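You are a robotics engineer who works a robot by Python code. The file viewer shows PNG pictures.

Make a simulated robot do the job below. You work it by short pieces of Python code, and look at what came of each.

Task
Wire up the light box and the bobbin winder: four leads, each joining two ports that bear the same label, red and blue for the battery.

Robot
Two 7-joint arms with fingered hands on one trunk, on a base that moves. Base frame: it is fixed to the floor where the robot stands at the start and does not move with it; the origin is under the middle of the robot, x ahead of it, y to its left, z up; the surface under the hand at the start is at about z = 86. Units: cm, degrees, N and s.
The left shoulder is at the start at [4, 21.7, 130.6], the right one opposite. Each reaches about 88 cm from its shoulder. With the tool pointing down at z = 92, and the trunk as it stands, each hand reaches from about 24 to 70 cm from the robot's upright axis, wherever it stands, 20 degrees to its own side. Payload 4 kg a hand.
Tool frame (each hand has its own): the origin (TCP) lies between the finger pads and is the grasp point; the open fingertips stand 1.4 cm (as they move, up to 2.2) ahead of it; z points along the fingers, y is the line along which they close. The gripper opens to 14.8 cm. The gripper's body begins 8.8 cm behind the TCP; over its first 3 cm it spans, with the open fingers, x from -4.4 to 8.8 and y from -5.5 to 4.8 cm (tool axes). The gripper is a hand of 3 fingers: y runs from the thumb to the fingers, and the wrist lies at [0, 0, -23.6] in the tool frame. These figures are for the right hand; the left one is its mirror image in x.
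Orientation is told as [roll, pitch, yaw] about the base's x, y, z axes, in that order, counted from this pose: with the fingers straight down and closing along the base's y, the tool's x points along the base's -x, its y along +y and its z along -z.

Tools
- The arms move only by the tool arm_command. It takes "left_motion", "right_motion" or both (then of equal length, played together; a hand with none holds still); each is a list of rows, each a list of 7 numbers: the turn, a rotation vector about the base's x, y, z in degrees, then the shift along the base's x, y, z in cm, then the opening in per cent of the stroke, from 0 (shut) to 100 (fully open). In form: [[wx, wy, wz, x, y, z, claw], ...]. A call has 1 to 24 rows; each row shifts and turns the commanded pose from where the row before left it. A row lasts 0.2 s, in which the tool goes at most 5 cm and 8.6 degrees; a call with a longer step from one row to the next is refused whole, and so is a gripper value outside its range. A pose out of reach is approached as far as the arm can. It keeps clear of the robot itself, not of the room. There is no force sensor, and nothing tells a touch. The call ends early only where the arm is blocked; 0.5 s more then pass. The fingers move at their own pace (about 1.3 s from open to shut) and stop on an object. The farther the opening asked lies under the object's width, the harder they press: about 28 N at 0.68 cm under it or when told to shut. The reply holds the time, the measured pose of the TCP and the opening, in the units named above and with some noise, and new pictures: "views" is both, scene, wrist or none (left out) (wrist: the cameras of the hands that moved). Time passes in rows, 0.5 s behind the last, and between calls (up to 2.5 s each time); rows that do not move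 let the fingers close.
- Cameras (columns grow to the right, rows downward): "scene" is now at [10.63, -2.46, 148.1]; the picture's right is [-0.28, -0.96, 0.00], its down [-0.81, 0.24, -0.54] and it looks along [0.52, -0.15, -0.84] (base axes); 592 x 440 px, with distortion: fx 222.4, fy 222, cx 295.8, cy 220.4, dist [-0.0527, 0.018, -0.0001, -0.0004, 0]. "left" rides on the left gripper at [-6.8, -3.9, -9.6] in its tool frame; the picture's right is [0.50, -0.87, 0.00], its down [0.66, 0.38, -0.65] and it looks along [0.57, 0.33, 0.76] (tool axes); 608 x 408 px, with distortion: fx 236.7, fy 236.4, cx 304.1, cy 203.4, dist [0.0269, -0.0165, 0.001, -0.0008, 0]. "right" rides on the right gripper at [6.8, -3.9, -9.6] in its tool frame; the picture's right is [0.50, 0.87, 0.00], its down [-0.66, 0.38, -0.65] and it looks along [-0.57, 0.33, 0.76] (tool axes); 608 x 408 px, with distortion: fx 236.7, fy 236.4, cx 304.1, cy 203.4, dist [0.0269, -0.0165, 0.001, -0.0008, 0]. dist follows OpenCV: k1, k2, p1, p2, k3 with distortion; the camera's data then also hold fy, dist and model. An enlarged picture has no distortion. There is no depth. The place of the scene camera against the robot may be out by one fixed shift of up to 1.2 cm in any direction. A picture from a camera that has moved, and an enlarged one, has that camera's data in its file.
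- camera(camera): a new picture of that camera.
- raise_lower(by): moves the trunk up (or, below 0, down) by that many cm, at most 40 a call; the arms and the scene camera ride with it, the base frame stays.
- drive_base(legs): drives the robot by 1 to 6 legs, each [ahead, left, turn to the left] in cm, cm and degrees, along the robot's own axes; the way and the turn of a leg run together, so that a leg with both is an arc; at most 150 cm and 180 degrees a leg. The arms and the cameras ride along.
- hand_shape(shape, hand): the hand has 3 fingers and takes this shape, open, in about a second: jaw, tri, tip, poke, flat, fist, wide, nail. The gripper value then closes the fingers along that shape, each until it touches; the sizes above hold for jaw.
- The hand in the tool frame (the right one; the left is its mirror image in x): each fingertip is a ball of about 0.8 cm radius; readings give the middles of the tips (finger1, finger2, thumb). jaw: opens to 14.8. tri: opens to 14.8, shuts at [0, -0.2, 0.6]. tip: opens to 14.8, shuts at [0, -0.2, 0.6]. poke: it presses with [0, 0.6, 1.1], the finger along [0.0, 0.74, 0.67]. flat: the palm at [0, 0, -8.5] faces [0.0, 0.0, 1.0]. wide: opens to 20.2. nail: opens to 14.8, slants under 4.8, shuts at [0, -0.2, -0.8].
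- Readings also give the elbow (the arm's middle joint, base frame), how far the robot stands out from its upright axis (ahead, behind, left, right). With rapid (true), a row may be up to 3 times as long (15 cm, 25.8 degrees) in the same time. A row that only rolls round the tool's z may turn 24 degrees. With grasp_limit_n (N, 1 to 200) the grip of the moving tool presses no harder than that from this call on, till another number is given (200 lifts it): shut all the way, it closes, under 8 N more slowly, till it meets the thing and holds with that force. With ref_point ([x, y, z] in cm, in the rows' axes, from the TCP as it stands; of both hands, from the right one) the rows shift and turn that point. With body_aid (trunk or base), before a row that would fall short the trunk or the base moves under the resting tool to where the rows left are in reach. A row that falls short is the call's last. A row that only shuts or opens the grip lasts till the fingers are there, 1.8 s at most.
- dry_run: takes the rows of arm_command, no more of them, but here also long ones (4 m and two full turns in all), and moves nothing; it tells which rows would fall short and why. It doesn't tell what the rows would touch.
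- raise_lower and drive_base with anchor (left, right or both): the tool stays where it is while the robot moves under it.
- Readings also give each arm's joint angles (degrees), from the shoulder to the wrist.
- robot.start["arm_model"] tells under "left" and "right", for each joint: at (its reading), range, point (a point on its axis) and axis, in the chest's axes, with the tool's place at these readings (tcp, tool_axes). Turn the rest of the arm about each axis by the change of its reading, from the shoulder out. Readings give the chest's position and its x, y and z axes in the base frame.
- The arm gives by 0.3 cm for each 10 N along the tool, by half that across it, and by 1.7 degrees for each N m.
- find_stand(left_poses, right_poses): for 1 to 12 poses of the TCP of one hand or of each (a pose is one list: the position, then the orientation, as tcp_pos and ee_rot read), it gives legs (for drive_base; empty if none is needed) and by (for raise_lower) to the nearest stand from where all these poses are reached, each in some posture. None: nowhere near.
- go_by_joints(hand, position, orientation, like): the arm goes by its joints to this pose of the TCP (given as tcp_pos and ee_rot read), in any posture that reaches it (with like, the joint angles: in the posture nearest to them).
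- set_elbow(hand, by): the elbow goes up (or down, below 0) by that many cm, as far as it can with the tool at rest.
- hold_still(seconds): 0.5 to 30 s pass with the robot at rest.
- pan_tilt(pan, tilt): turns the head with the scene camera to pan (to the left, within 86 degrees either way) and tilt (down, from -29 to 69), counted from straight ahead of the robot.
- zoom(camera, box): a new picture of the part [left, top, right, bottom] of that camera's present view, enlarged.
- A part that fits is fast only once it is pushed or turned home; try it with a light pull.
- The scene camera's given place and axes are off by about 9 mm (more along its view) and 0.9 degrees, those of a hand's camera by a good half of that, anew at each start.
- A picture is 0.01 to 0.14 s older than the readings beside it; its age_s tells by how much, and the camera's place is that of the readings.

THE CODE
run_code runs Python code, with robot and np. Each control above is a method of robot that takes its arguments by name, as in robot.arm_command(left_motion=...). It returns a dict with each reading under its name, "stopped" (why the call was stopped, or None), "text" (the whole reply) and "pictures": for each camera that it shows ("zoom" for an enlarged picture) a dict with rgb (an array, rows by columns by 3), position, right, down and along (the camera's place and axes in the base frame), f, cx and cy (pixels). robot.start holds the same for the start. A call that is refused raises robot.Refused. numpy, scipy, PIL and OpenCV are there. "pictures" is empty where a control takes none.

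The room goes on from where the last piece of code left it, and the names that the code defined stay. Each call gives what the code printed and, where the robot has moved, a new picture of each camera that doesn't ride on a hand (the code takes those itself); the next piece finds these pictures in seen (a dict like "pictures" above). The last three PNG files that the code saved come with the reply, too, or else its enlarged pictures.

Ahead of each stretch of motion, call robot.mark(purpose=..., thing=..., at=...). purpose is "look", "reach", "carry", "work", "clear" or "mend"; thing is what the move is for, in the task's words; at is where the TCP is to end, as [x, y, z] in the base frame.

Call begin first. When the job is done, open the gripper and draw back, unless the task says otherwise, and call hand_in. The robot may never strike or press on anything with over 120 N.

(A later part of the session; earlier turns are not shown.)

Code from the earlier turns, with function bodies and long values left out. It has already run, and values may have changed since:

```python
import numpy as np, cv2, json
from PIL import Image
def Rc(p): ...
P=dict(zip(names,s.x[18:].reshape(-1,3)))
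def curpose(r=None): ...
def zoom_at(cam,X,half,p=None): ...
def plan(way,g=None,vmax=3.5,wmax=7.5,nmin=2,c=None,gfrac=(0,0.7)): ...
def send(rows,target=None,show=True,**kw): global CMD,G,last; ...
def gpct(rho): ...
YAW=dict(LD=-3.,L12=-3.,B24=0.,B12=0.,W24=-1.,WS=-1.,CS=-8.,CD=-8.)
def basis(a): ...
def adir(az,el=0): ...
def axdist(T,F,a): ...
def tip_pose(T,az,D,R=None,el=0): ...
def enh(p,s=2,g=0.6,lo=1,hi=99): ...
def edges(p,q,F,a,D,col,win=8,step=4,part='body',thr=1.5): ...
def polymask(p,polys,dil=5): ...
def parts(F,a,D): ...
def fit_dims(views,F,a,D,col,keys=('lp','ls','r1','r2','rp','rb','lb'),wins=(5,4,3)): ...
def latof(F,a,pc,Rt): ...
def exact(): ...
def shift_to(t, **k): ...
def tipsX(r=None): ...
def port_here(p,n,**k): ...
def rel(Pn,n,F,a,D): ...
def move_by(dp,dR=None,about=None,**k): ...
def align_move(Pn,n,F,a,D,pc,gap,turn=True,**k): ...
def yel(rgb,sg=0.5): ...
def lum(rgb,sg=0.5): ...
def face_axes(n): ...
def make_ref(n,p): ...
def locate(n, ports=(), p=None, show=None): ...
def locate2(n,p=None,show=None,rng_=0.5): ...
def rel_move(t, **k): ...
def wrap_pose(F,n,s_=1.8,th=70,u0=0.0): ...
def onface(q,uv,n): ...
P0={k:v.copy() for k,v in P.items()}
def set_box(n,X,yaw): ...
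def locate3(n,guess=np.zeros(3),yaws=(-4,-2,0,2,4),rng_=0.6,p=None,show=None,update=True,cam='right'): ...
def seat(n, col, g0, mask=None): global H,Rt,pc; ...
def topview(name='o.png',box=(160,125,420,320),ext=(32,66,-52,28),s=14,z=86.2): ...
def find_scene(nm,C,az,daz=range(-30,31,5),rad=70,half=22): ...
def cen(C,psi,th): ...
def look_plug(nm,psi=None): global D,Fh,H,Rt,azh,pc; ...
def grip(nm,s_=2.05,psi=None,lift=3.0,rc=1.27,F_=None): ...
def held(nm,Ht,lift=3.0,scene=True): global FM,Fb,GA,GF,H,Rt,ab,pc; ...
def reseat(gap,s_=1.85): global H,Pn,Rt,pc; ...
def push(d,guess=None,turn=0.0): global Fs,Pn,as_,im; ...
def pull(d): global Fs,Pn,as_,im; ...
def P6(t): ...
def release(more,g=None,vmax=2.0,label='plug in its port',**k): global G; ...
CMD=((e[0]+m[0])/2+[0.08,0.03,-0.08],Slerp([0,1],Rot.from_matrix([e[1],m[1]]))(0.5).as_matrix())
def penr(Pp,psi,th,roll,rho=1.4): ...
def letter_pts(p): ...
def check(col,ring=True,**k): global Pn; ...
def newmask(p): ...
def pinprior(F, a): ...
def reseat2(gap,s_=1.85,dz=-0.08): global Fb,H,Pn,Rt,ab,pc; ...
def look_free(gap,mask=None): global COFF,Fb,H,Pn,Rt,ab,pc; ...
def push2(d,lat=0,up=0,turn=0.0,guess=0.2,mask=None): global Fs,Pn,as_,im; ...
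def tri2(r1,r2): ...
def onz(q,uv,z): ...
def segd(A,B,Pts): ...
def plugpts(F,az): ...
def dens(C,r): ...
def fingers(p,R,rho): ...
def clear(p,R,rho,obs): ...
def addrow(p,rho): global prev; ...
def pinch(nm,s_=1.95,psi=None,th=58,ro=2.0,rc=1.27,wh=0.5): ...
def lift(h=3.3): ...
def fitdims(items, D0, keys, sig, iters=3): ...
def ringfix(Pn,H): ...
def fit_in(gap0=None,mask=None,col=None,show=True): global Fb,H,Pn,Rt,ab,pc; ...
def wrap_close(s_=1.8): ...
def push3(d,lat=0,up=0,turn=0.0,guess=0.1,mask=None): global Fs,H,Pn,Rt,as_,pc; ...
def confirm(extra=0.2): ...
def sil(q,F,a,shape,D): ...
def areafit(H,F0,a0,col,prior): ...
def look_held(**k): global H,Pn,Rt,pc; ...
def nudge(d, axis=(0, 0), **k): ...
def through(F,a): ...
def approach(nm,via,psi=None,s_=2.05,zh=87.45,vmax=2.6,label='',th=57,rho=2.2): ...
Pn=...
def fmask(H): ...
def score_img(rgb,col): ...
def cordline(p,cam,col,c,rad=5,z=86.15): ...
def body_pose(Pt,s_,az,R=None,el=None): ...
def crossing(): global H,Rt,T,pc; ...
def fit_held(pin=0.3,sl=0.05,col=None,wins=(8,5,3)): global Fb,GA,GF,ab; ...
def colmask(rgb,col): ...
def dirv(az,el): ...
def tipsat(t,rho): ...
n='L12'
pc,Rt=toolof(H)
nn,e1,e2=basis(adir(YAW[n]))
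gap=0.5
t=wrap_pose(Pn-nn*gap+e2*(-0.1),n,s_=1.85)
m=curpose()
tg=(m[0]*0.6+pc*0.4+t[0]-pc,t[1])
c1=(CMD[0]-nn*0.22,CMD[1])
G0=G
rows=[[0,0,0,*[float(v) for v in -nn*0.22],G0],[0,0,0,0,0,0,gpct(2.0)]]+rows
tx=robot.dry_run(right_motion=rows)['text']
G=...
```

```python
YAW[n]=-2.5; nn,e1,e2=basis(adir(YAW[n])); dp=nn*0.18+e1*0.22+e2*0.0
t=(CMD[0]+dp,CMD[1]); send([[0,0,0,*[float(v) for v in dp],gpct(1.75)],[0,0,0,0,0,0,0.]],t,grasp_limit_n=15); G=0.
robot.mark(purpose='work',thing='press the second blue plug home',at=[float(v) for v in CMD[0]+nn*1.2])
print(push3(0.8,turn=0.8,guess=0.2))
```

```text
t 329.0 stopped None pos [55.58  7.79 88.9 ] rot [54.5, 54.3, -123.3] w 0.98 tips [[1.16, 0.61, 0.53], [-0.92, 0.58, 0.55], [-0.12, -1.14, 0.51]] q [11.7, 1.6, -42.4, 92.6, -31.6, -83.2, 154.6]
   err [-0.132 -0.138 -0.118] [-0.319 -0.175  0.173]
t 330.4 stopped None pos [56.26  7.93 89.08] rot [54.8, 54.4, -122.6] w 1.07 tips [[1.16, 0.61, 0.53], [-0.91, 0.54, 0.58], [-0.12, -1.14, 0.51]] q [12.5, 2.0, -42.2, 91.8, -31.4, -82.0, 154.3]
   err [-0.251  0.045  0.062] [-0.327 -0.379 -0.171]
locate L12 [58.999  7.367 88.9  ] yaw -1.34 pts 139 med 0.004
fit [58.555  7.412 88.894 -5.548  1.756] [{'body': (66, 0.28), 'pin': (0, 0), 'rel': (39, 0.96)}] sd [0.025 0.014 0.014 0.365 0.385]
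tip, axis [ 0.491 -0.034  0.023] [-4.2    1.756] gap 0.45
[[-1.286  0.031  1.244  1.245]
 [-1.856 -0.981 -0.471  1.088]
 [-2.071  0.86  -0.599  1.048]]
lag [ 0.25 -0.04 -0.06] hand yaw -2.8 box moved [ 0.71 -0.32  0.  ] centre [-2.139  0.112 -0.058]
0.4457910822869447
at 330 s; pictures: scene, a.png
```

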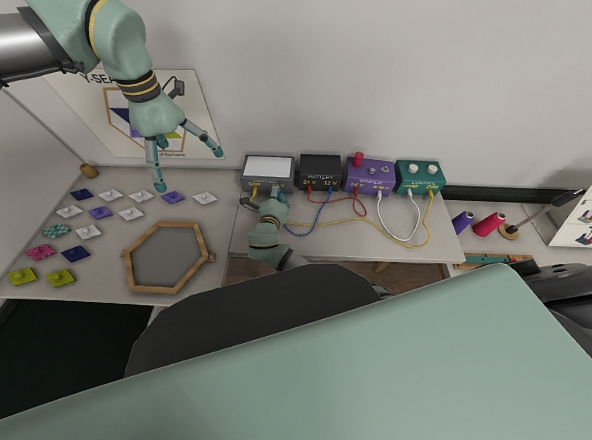

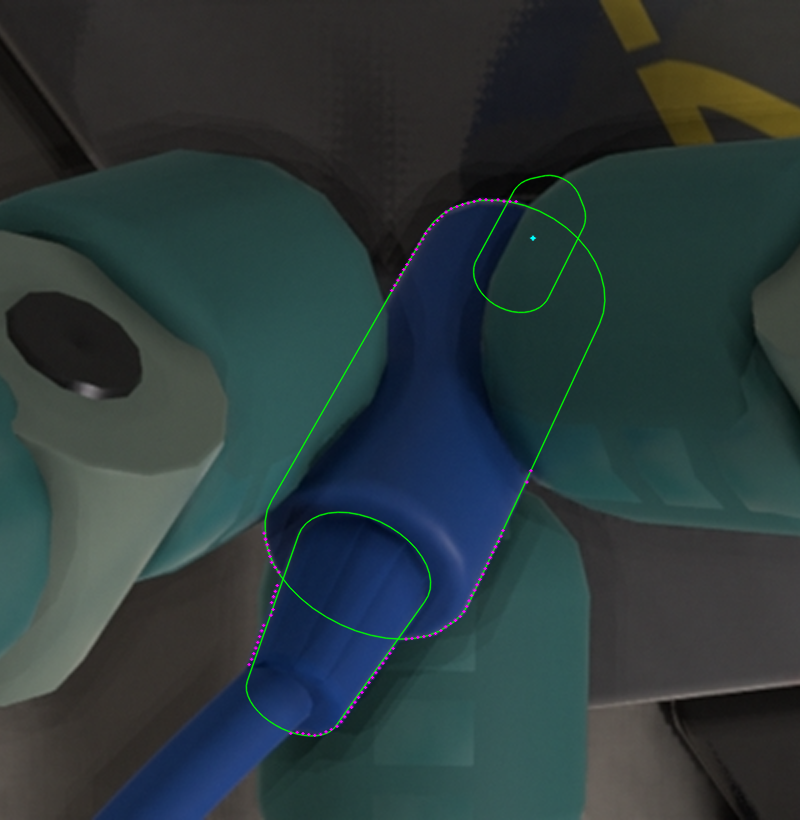

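```python
print(push3(0.7,lat=-0.15,up=-0.02,turn=2.8,guess=0.4))
```

```text
t 331.9 stopped None pos [56.73  7.62 89.09] rot [54.9, 54.4, -119.4] w 1.07 tips [[1.16, 0.61, 0.53], [-0.91, 0.54, 0.58], [-0.12, -1.14, 0.51]] q [12.8, 4.5, -42.8, 93.1, -29.5, -79.1, 152.5]
   err [-0.477 -0.071  0.092] [-0.335 -0.446  0.147]
locate L12 [59.298  7.41  88.797] yaw 0.05 pts 115 med 0.003
fit [58.952  7.436 88.8   -3.535  1.179] [{'body': (65, 0.33), 'pin': (0, 0), 'rel': (33, 0.85)}] sd [0.026 0.013 0.015 0.353 0.384]
tip, axis [ 0.592 -0.032  0.022] [-3.58   1.179] gap 0.35
[[-1.254  0.032  1.256  1.256]
 [-1.789 -0.986 -0.468  1.091]
 [-2.034  0.851 -0.594  1.038]]
lag [ 0.48  0.07 -0.09] hand yaw 0.2 box moved [ 1.01 -0.28  0.  ] centre [-1.995  0.079 -0.024]
0.34594251127628456
at 332 s; pictures: scene, a.png
```

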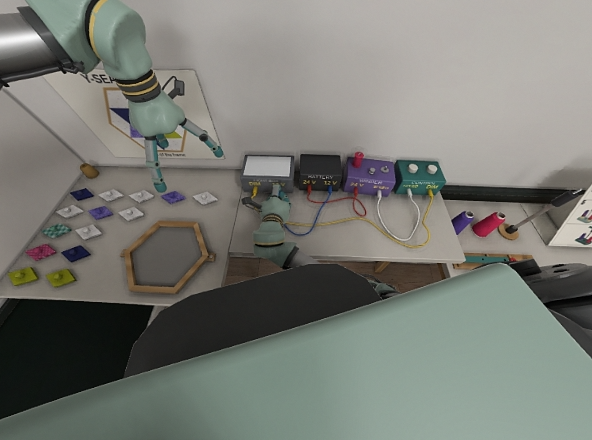

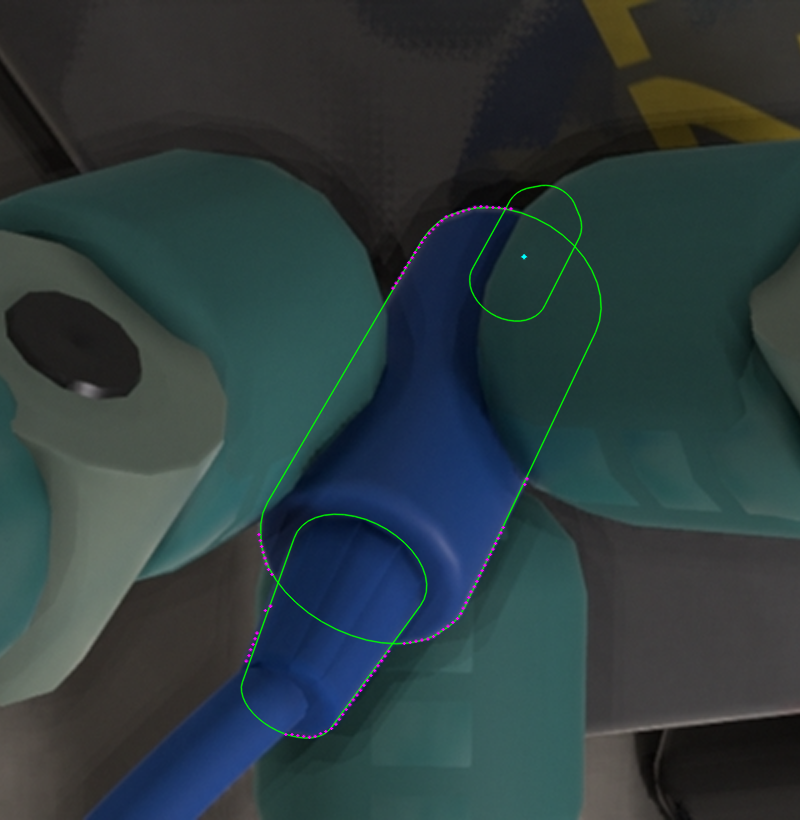

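```python
print(push3(0.42,lat=-0.14,up=-0.04,turn=1.5,guess=0.0))
```

```text
t 332.7 stopped None pos [57.06  7.66 89.1 ] rot [54.7, 54.4, -118.2] w 1.07 tips [[1.16, 0.61, 0.53], [-0.91, 0.54, 0.58], [-0.12, -1.14, 0.51]] q [13.2, 5.7, -42.9, 93.5, -28.5, -77.7, 151.6]
   err [-0.567  0.123  0.142] [-0.269 -0.352  0.01 ]
locate L12 [59.183  7.396 88.917] yaw 0.34 pts 90 med 0.003
fit [59.208  7.372 88.932 -1.686  0.669] [{'body': (66, 0.37), 'pin': (0, 0), 'rel': (39, 0.98)}] sd [0.026 0.013 0.013 0.337 0.442]
tip, axis [ 0.963 -0.057  0.026] [-2.022  0.669] gap -0.02
[[-1.222 -0.005  1.216  1.216]
 [-1.754 -1.02  -0.51   1.14 ]
 [-1.98   0.819 -0.64   1.04 ]]
lag [ 0.57 -0.13 -0.14] hand yaw 1.5 box moved [ 0.89 -0.29  0.  ] centre [-1.586 -0.052 -0.039]
-0.024083926808521214
at 333 s; pictures: scene, a.png
```

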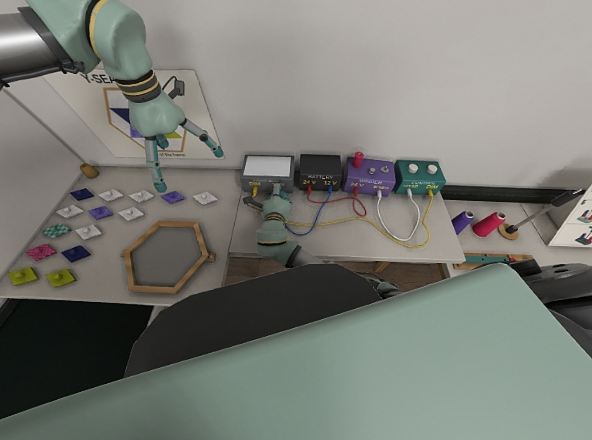

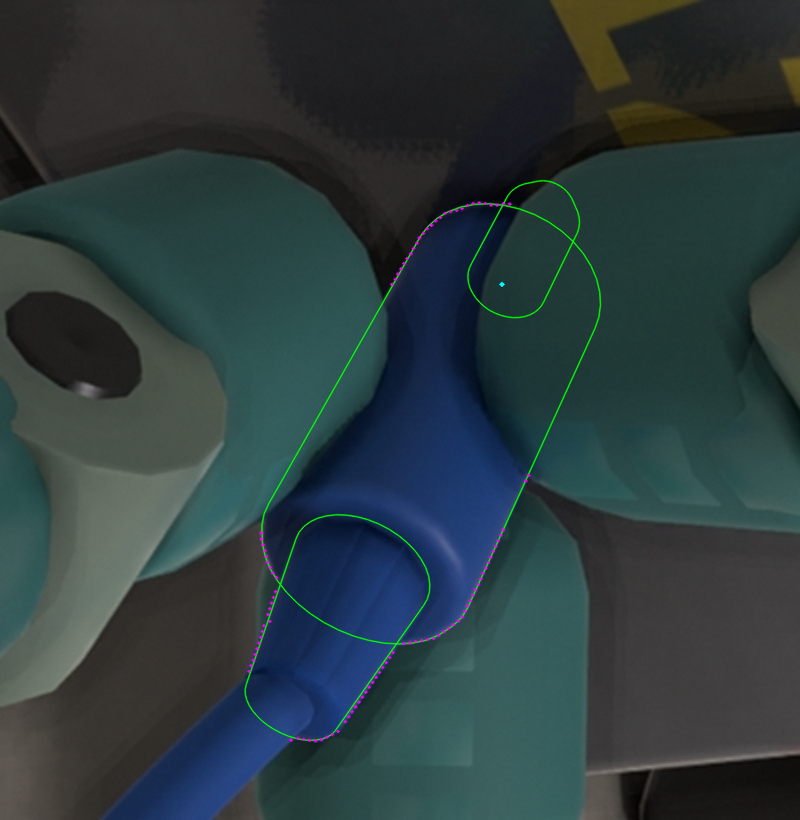

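```python
nn=adir(YAW[n]); robot.mark(purpose='work',thing='light pull on the second blue plug',at=[float(v) for v in CMD[0]-nn*0.72])
print(push3(-0.72,guess=0.0))
```

```text
t 333.9 stopped None pos [57.03  7.53 88.92] rot [54.9, 54.5, -118.1] w 1.05 tips [[1.16, 0.61, 0.53], [-0.9, 0.62, 0.47], [-0.12, -1.14, 0.51]] q [12.7, 5.6, -42.9, 94.0, -29.0, -77.8, 151.6]
   err [ 0.123 -0.003 -0.038] [-0.236 -0.501 -0.053]
locate L12 [59.273  7.448 88.851] yaw 0.07 pts 93 med 0.003
fit [59.343  7.408 88.825 -0.466  0.838] [{'body': (65, 0.58), 'pin': (0, 0), 'rel': (31, 0.47)}] sd [0.033 0.017 0.016 0.408 0.512]
tip, axis [ 1.01  -0.048 -0.013] [-0.537  0.838] gap -0.07
[[-1.35   0.023  1.243  1.243]
 [-1.987 -1.046 -0.399  1.12 ]
 [-2.093  0.864 -0.612  1.059]]
lag [-0.12  0.    0.04] hand yaw 1.6 box moved [ 0.98 -0.24  0.  ] centre [-1.669 -0.071 -0.06 ]
-0.06974968377706153
at 334 s; pictures: scene, a.png
```

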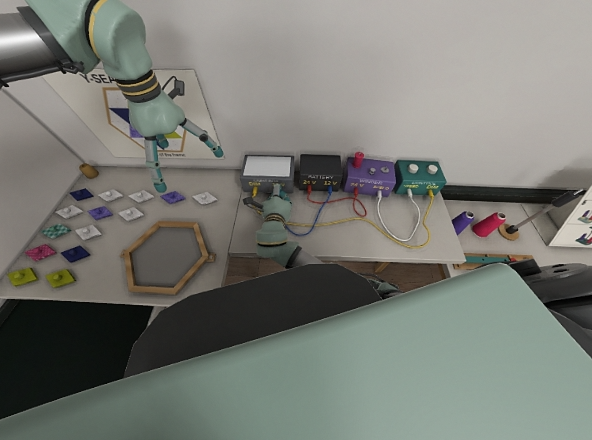

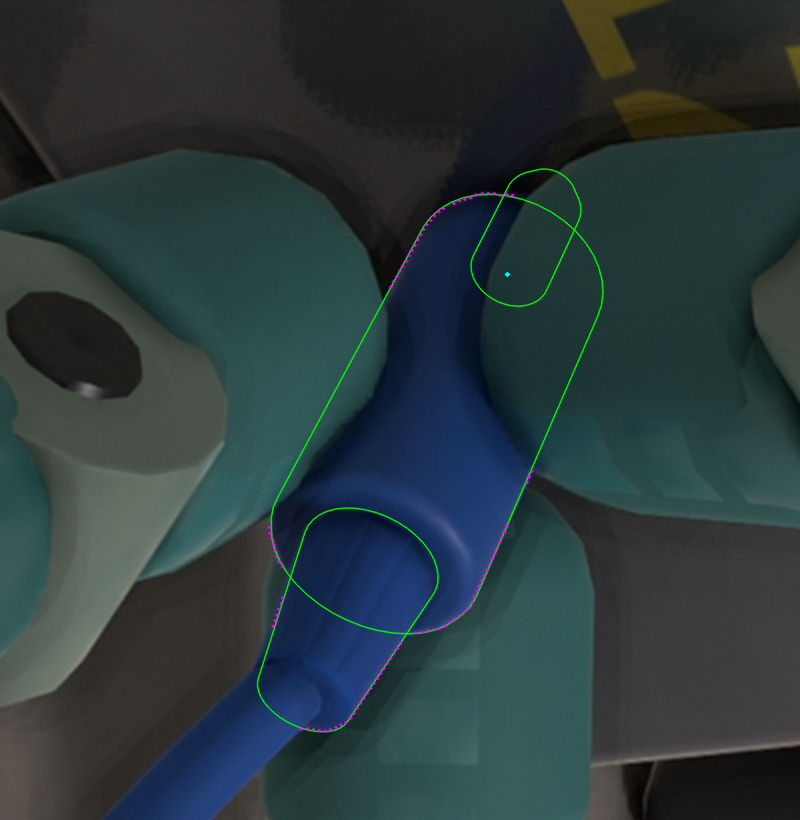

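```python
r=release([cen([47,4.5,98.5],18,54),cen([39,-1,102],42,50)],g=70,vmax=2.4,gfrac=(0.45,1.0),label='second blue plug in the light box')
topview('c.png')
```

```text
NOT MOVED right hand would fall short: row 11, 12, 13, 14 (row 11: joint 4 at its end (1 is at the shoulder); short by 2.4 cm and 5.0 degrees; the last pose is in reach with the trunk moved by -35.0 cm; with body_aid the robot looks for a place from which the rows are in reach)
right fingertips at the last pose, as now bent (base frame): [[39.5, -0.6, 102.9], [39.3, -2.1, 101.6], [37.9, -0.6, 101.5]]
at 334 s; pictures: scene, c.png
```

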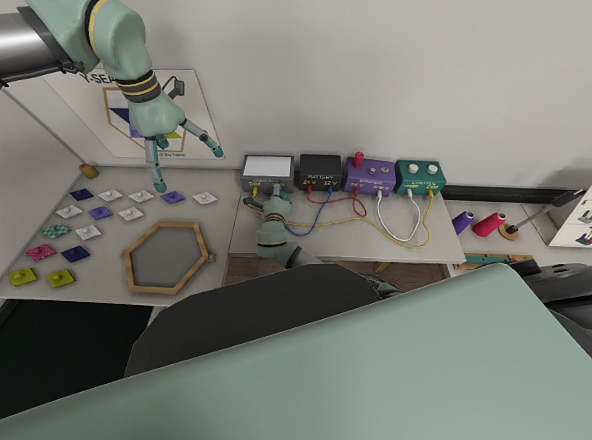

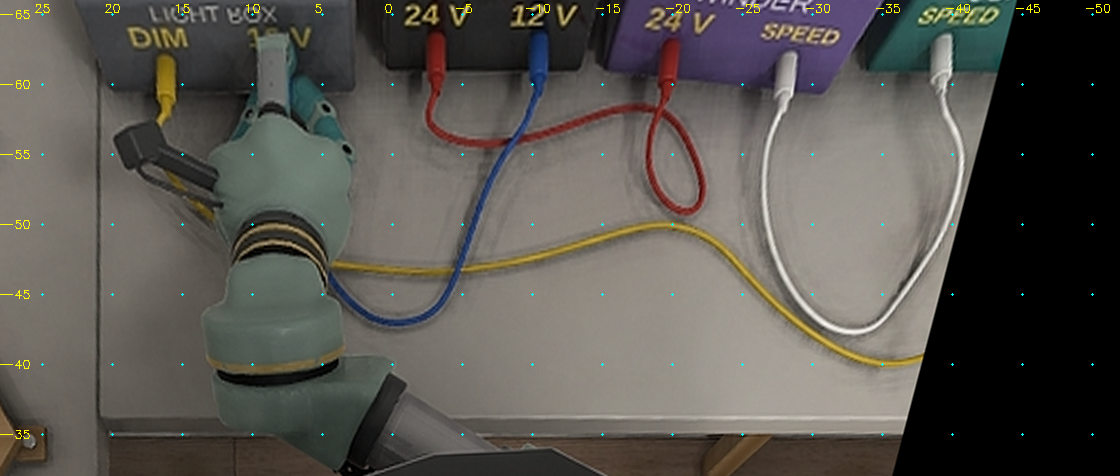

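```python
nn=adir(YAW[n]); c=CMD[0]+CMD[1]@[0,0,.6]
base_=[cen(c-nn*1.5+[0,0,1.2],YAW[n],66),cen(c-nn*4+[0,0,4.5],YAW[n]+3,60)]
for more in ([cen([48,4,97],25,54),cen([42,-1,98],55,52)],[cen([48,4,97],20,50),cen([42,-1,98],40,40)],[cen([48,5,97],25,54),cen([43,2,98],50,50)],[cen([48,5,97],15,45),cen([41,1,98],30,25)]):
    rows,ps=plan(base_+more,g=70,vmax=2.4,wmax=7)
    print(len(rows),robot.dry_run(right_motion=rows)['text'][:200])
```

```text
13 every row is in reach
right fingertips at the last pose, as now bent (base frame): [[42.3, -0.5, 98.9], [42.5, -2.0, 97.6], [40.8, -0.9, 97.5]]
11 right hand would fall short: row 10, 11 (row 10: joint 4 at its end (1 is at the shoulder); short by 1.9 cm and 5.0 degrees; the last pose is in reach with the trunk moved by -35.0 cm; with body_aid t
12 every row is in reach
right fingertips at the last pose, as now bent (base frame): [[43.4, 2.5, 98.9], [43.4, 1.0, 97.6], [41.8, 2.2, 97.5]]
12 right hand would fall short: row 10, 11, 12 (row 10: the arm would meet the robot's body; short by 1.0 cm and 3.0 degrees; another posture of the arm reaches the last pose; with body_aid the robot loo
at 334 s; pictures: scene
```

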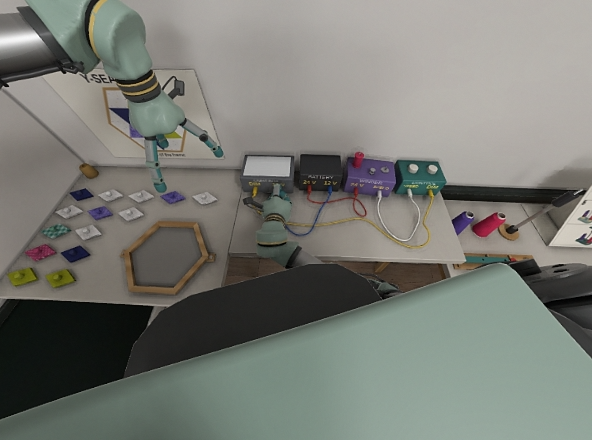

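```python
ims=[]
for k in ('B24','B12','W24','WS','CS','CD'):
    p=zoom_at('scene',P[k]+[-0.5,0,0.6],19); im=p['rgb']; print(k,im.shape)
    im=np.clip((cv2.resize(im,(520,390),interpolation=cv2.INTER_AREA)/215.)**0.8*255,0,255).astype(np.uint8); ims.append(im)
Image.fromarray(np.vstack([np.hstack(ims[:3]),np.hstack(ims[3:])])).save('a.png')
```

```text
B24 (444, 592, 3)
B12 (444, 592, 3)
W24 (444, 592, 3)
WS (444, 592, 3)
CS (444, 592, 3)
CD (444, 592, 3)
at 334 s; pictures: a.png
```

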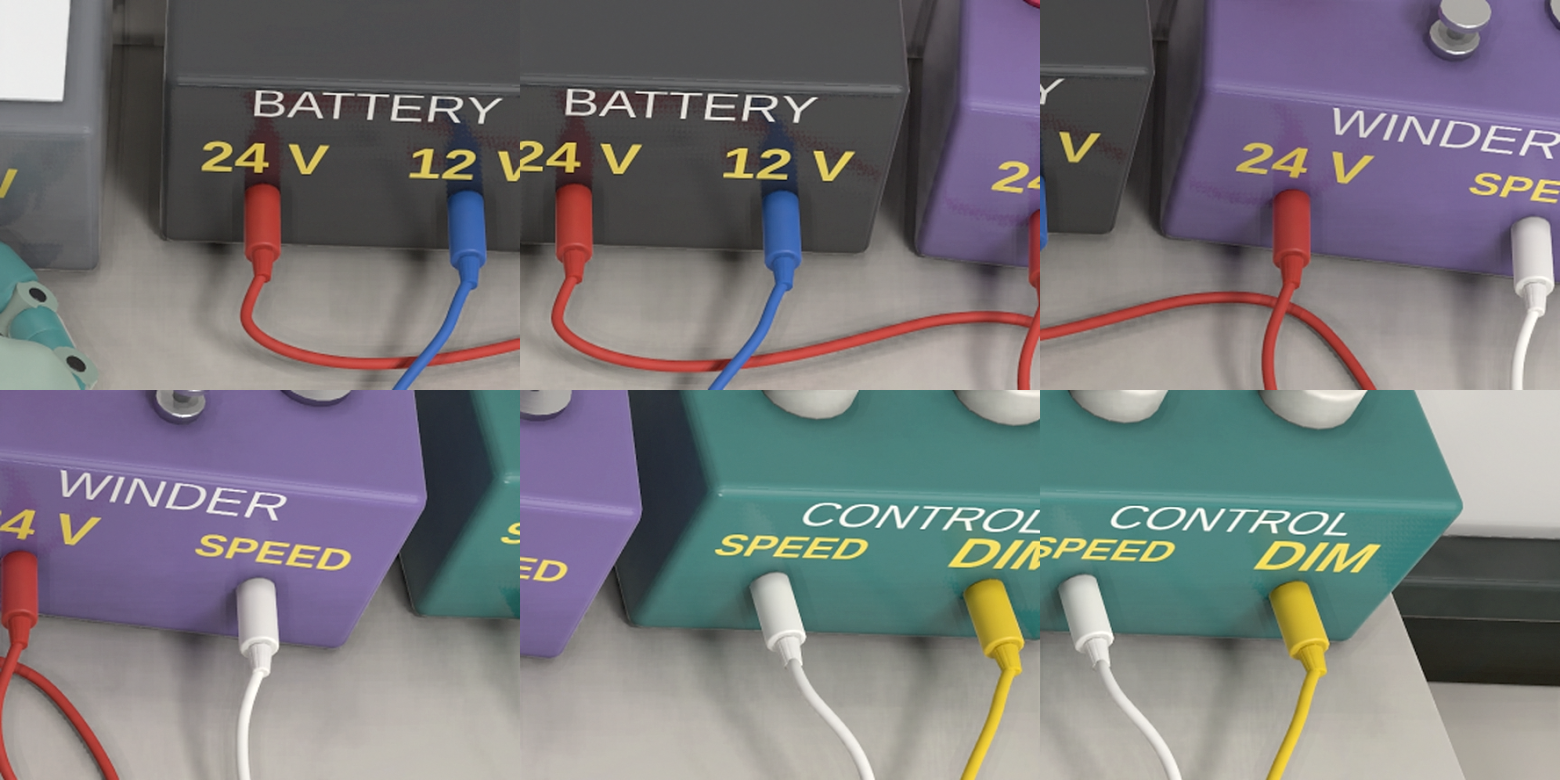

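```python
r=release([cen([48,5,97],25,54),cen([43,2,98],50,50)],g=70,vmax=2.4,gfrac=(0.5,1.0),label='second blue plug in the light box')
ims=[]
for k in ('LD','L12'):
    p=zoom_at('scene',P[k]+[0,0,0.6],19); im=p['rgb']
    ims.append(np.clip((im/215.)**0.8*255,0,255).astype(np.uint8))
Image.fromarray(np.hstack(ims)).save('a.png')
Hz=robot.camera(camera='right')['pictures']['right']; Image.fromarray(np.clip((cv2.resize(Hz['rgb'],None,fx=2,fy=2,interpolation=cv2.INTER_CUBIC)/200.)**0.8*255,0,255).astype(np.uint8)).save('b.png')
p=robot.zoom(camera='scene',box=[215,125,475,300])['pictures']['zoom']; Image.fromarray(cv2.resize(p['rgb'],None,fx=2,fy=2,interpolation=cv2.INTER_CUBIC)).save('c.png')
```

```text
t 337.9 stopped None pos [42.51  1.44 98.39] rot [31.0, 41.9, -87.8] w 10.0 tips [[5.23, 2.98, 0.63], [-5.18, 2.99, 0.6], [0.03, -5.95, 0.65]] q [5.7, 31.8, -27.8, 143.6, 49.5, -93.5, 106.5]
   err [-0.195 -0.208  0.004] [ 0.345 -0.145  0.13 ]
at 338 s; pictures: scene, a.png, b.png, c.png
```

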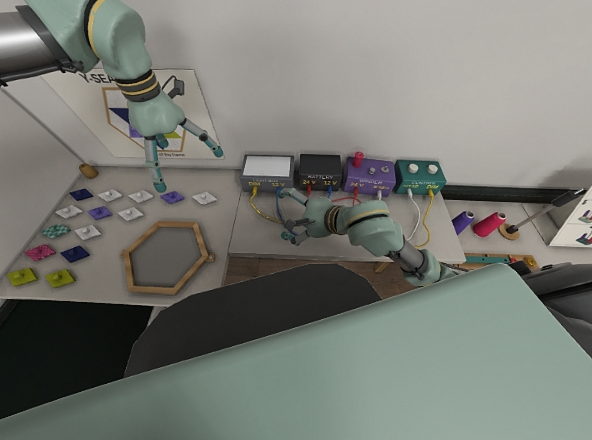

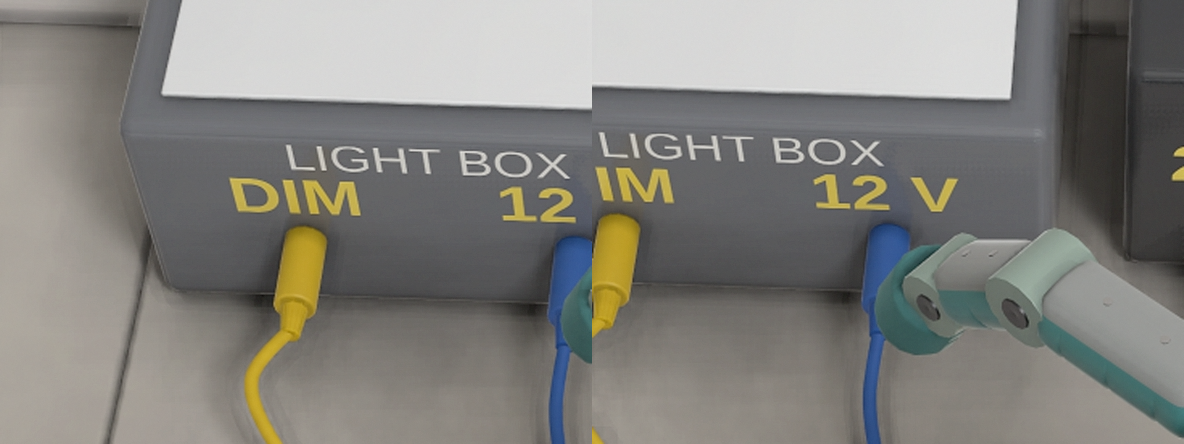

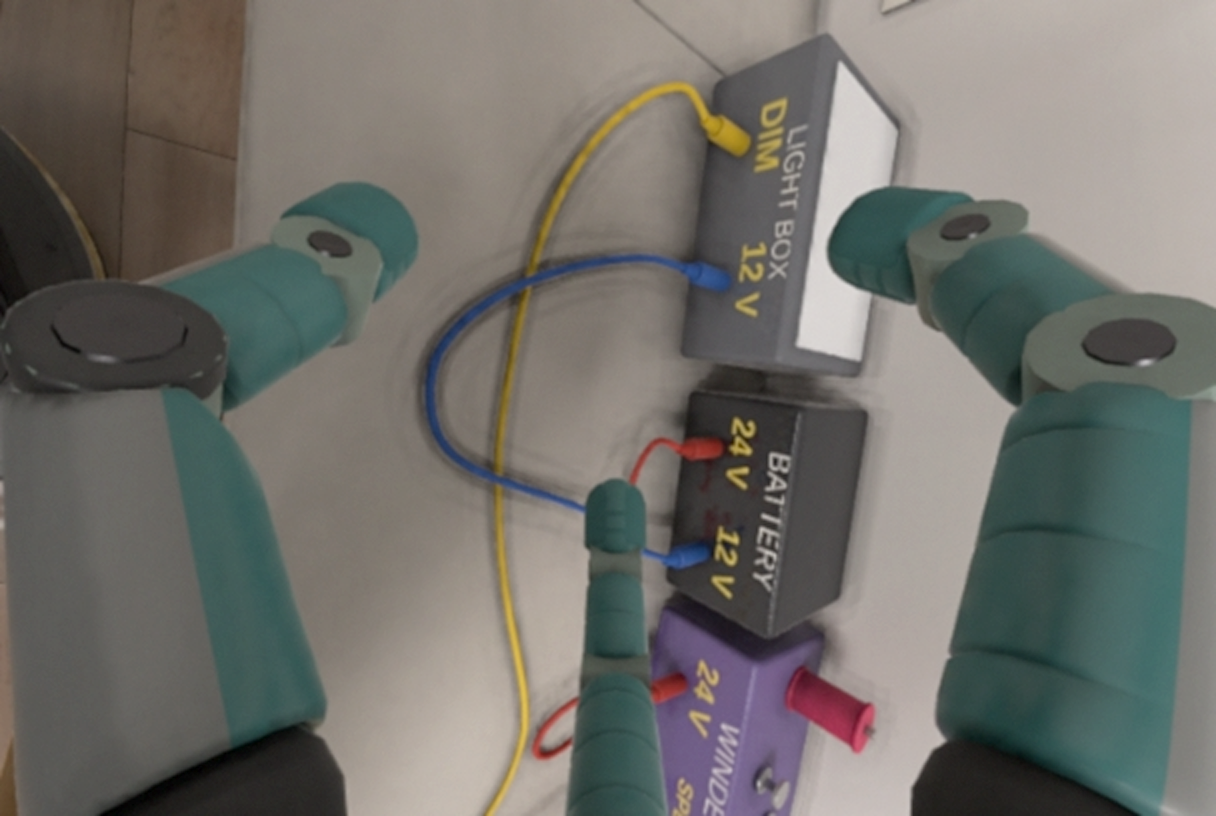

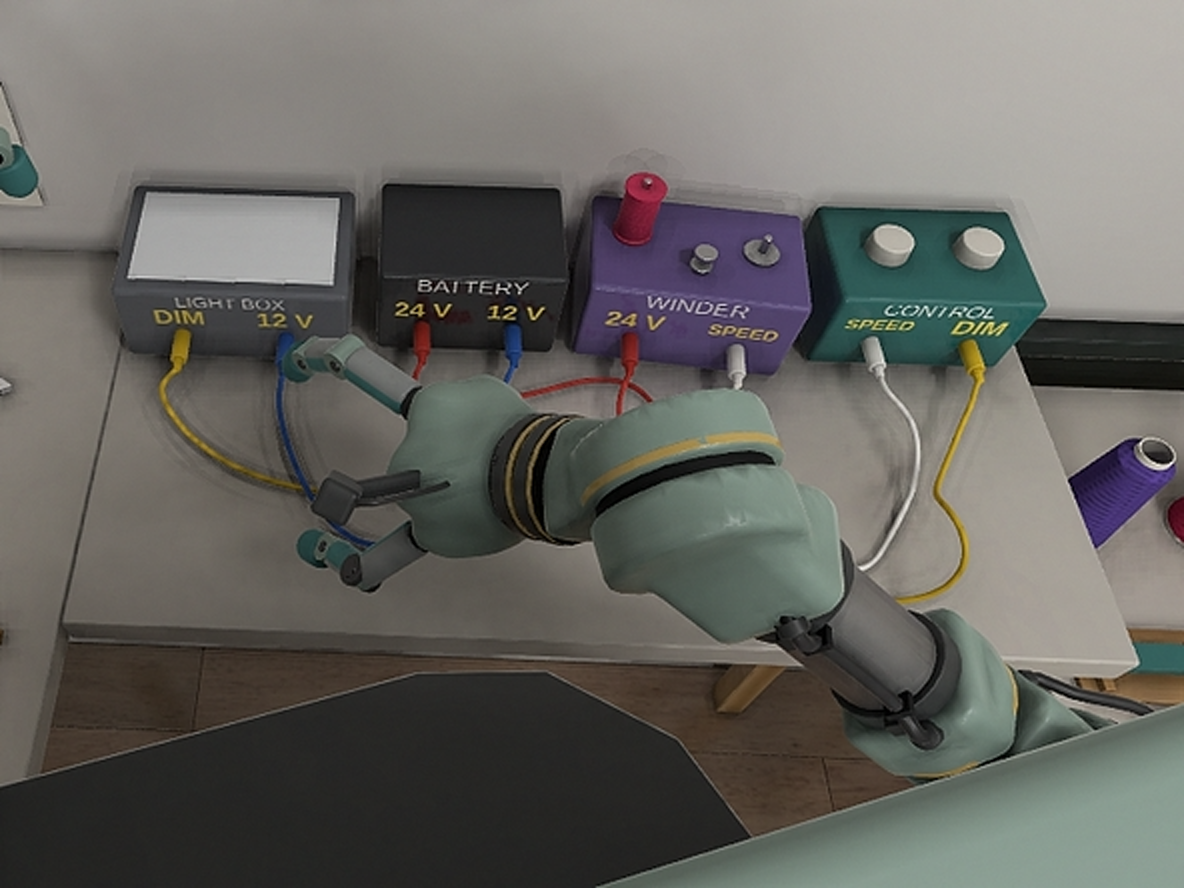

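```python
s0=robot.start['pictures']['scene']; s1=robot.camera(camera='scene')['pictures']['scene']
Image.fromarray(np.hstack([cv2.resize(s['rgb'],None,fx=1.5,fy=1.5,interpolation=cv2.INTER_CUBIC) for s in (s0,s1)])).save('a.png')
p=robot.zoom(camera='right',box=[320,40,420,160])['pictures']['zoom']; q=robot.zoom(camera='right',box=[300,195,400,315])['pictures']['zoom']
Image.fromarray(np.clip((np.hstack([p['rgb'],q['rgb']])/190.)**0.8*255,0,255).astype(np.uint8)).save('b.png')
for k in P: print(k,np.round(P[k]-P0[k],2),round(YAW[k],1))
```

```text
B12 [ 0.4 -0.1  0. ] -0.1
B24 [ 0.39 -0.1   0.  ] -0.1
CD [ 2.62 -0.81  0.  ] 0.5
CS [ 1.4  -0.72  0.  ] 0.5
L12 [ 0.98 -0.24  0.  ] 0.1
LD [ 0.71 -0.23  0.  ] 0.1
W24 [ 1.26 -0.05  0.  ] -6.0
WS [ 0.72 -0.01  0.  ] -6.0
Traceback (most recent call last):
  File "code217", line 5, in <module>
    for k in P: print(k,np.round(P[k]-P0[k],2),round(YAW[k],1))
                                                     ~~~^^^
KeyError: 'b1'
at 338 s; pictures: a.png, b.png
```

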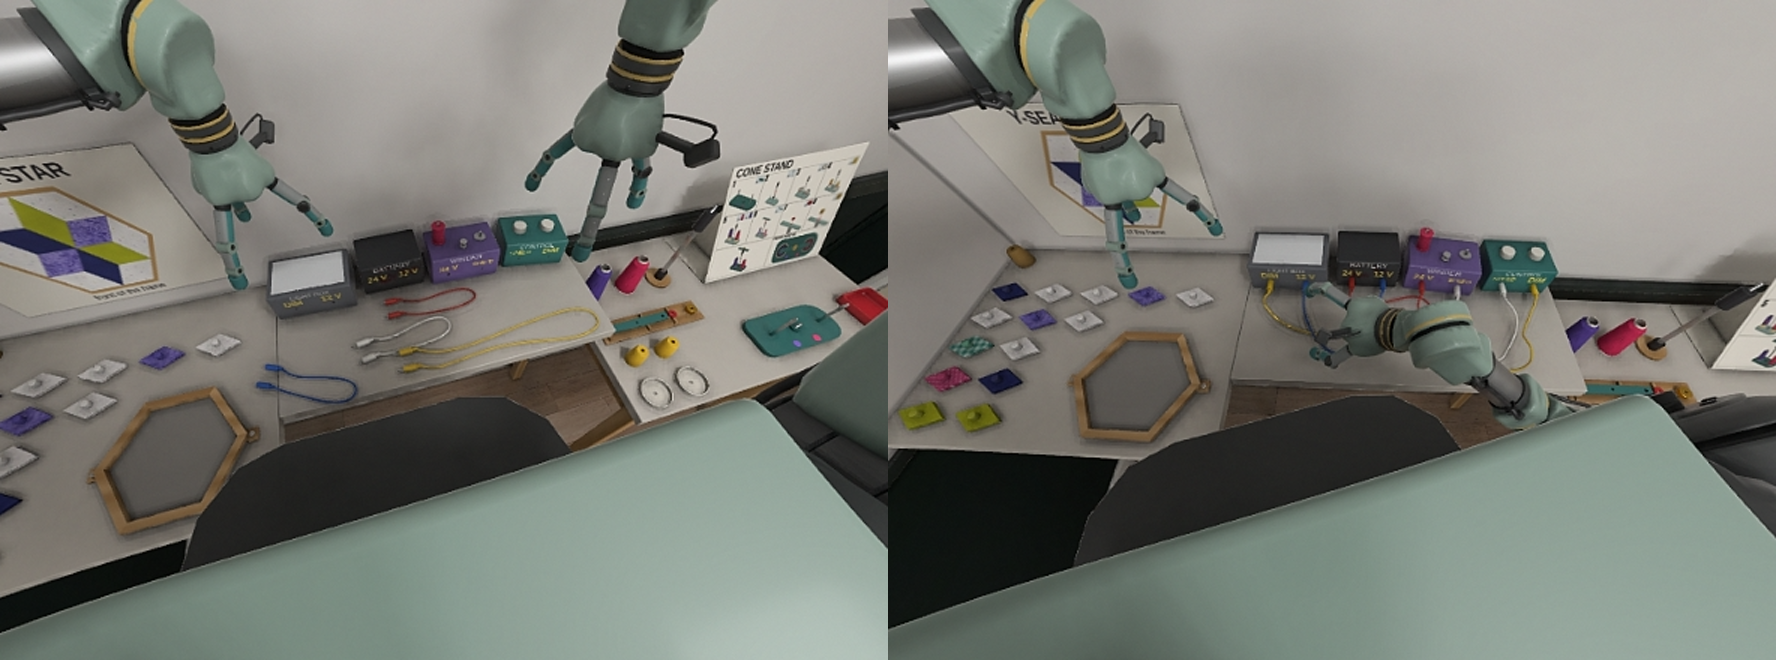

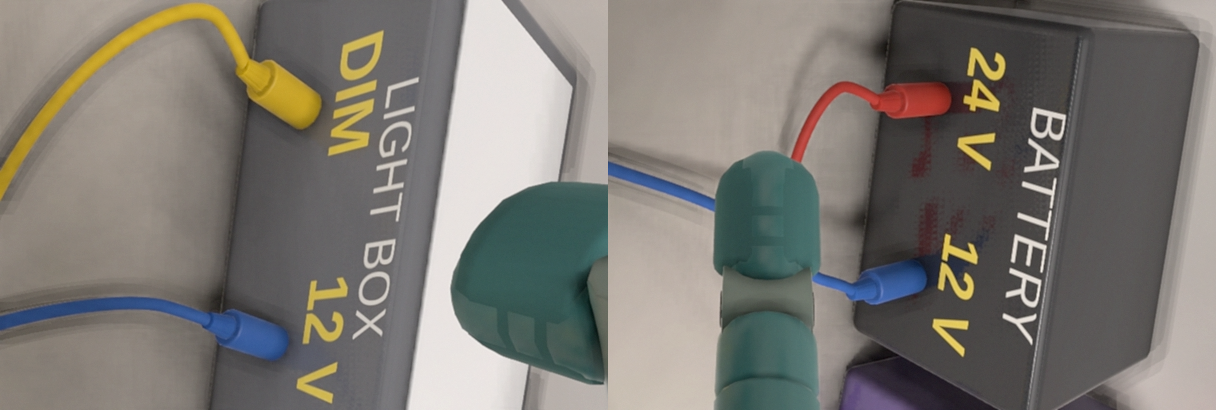

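Request:
hand_in()

```text
Handed in.
```

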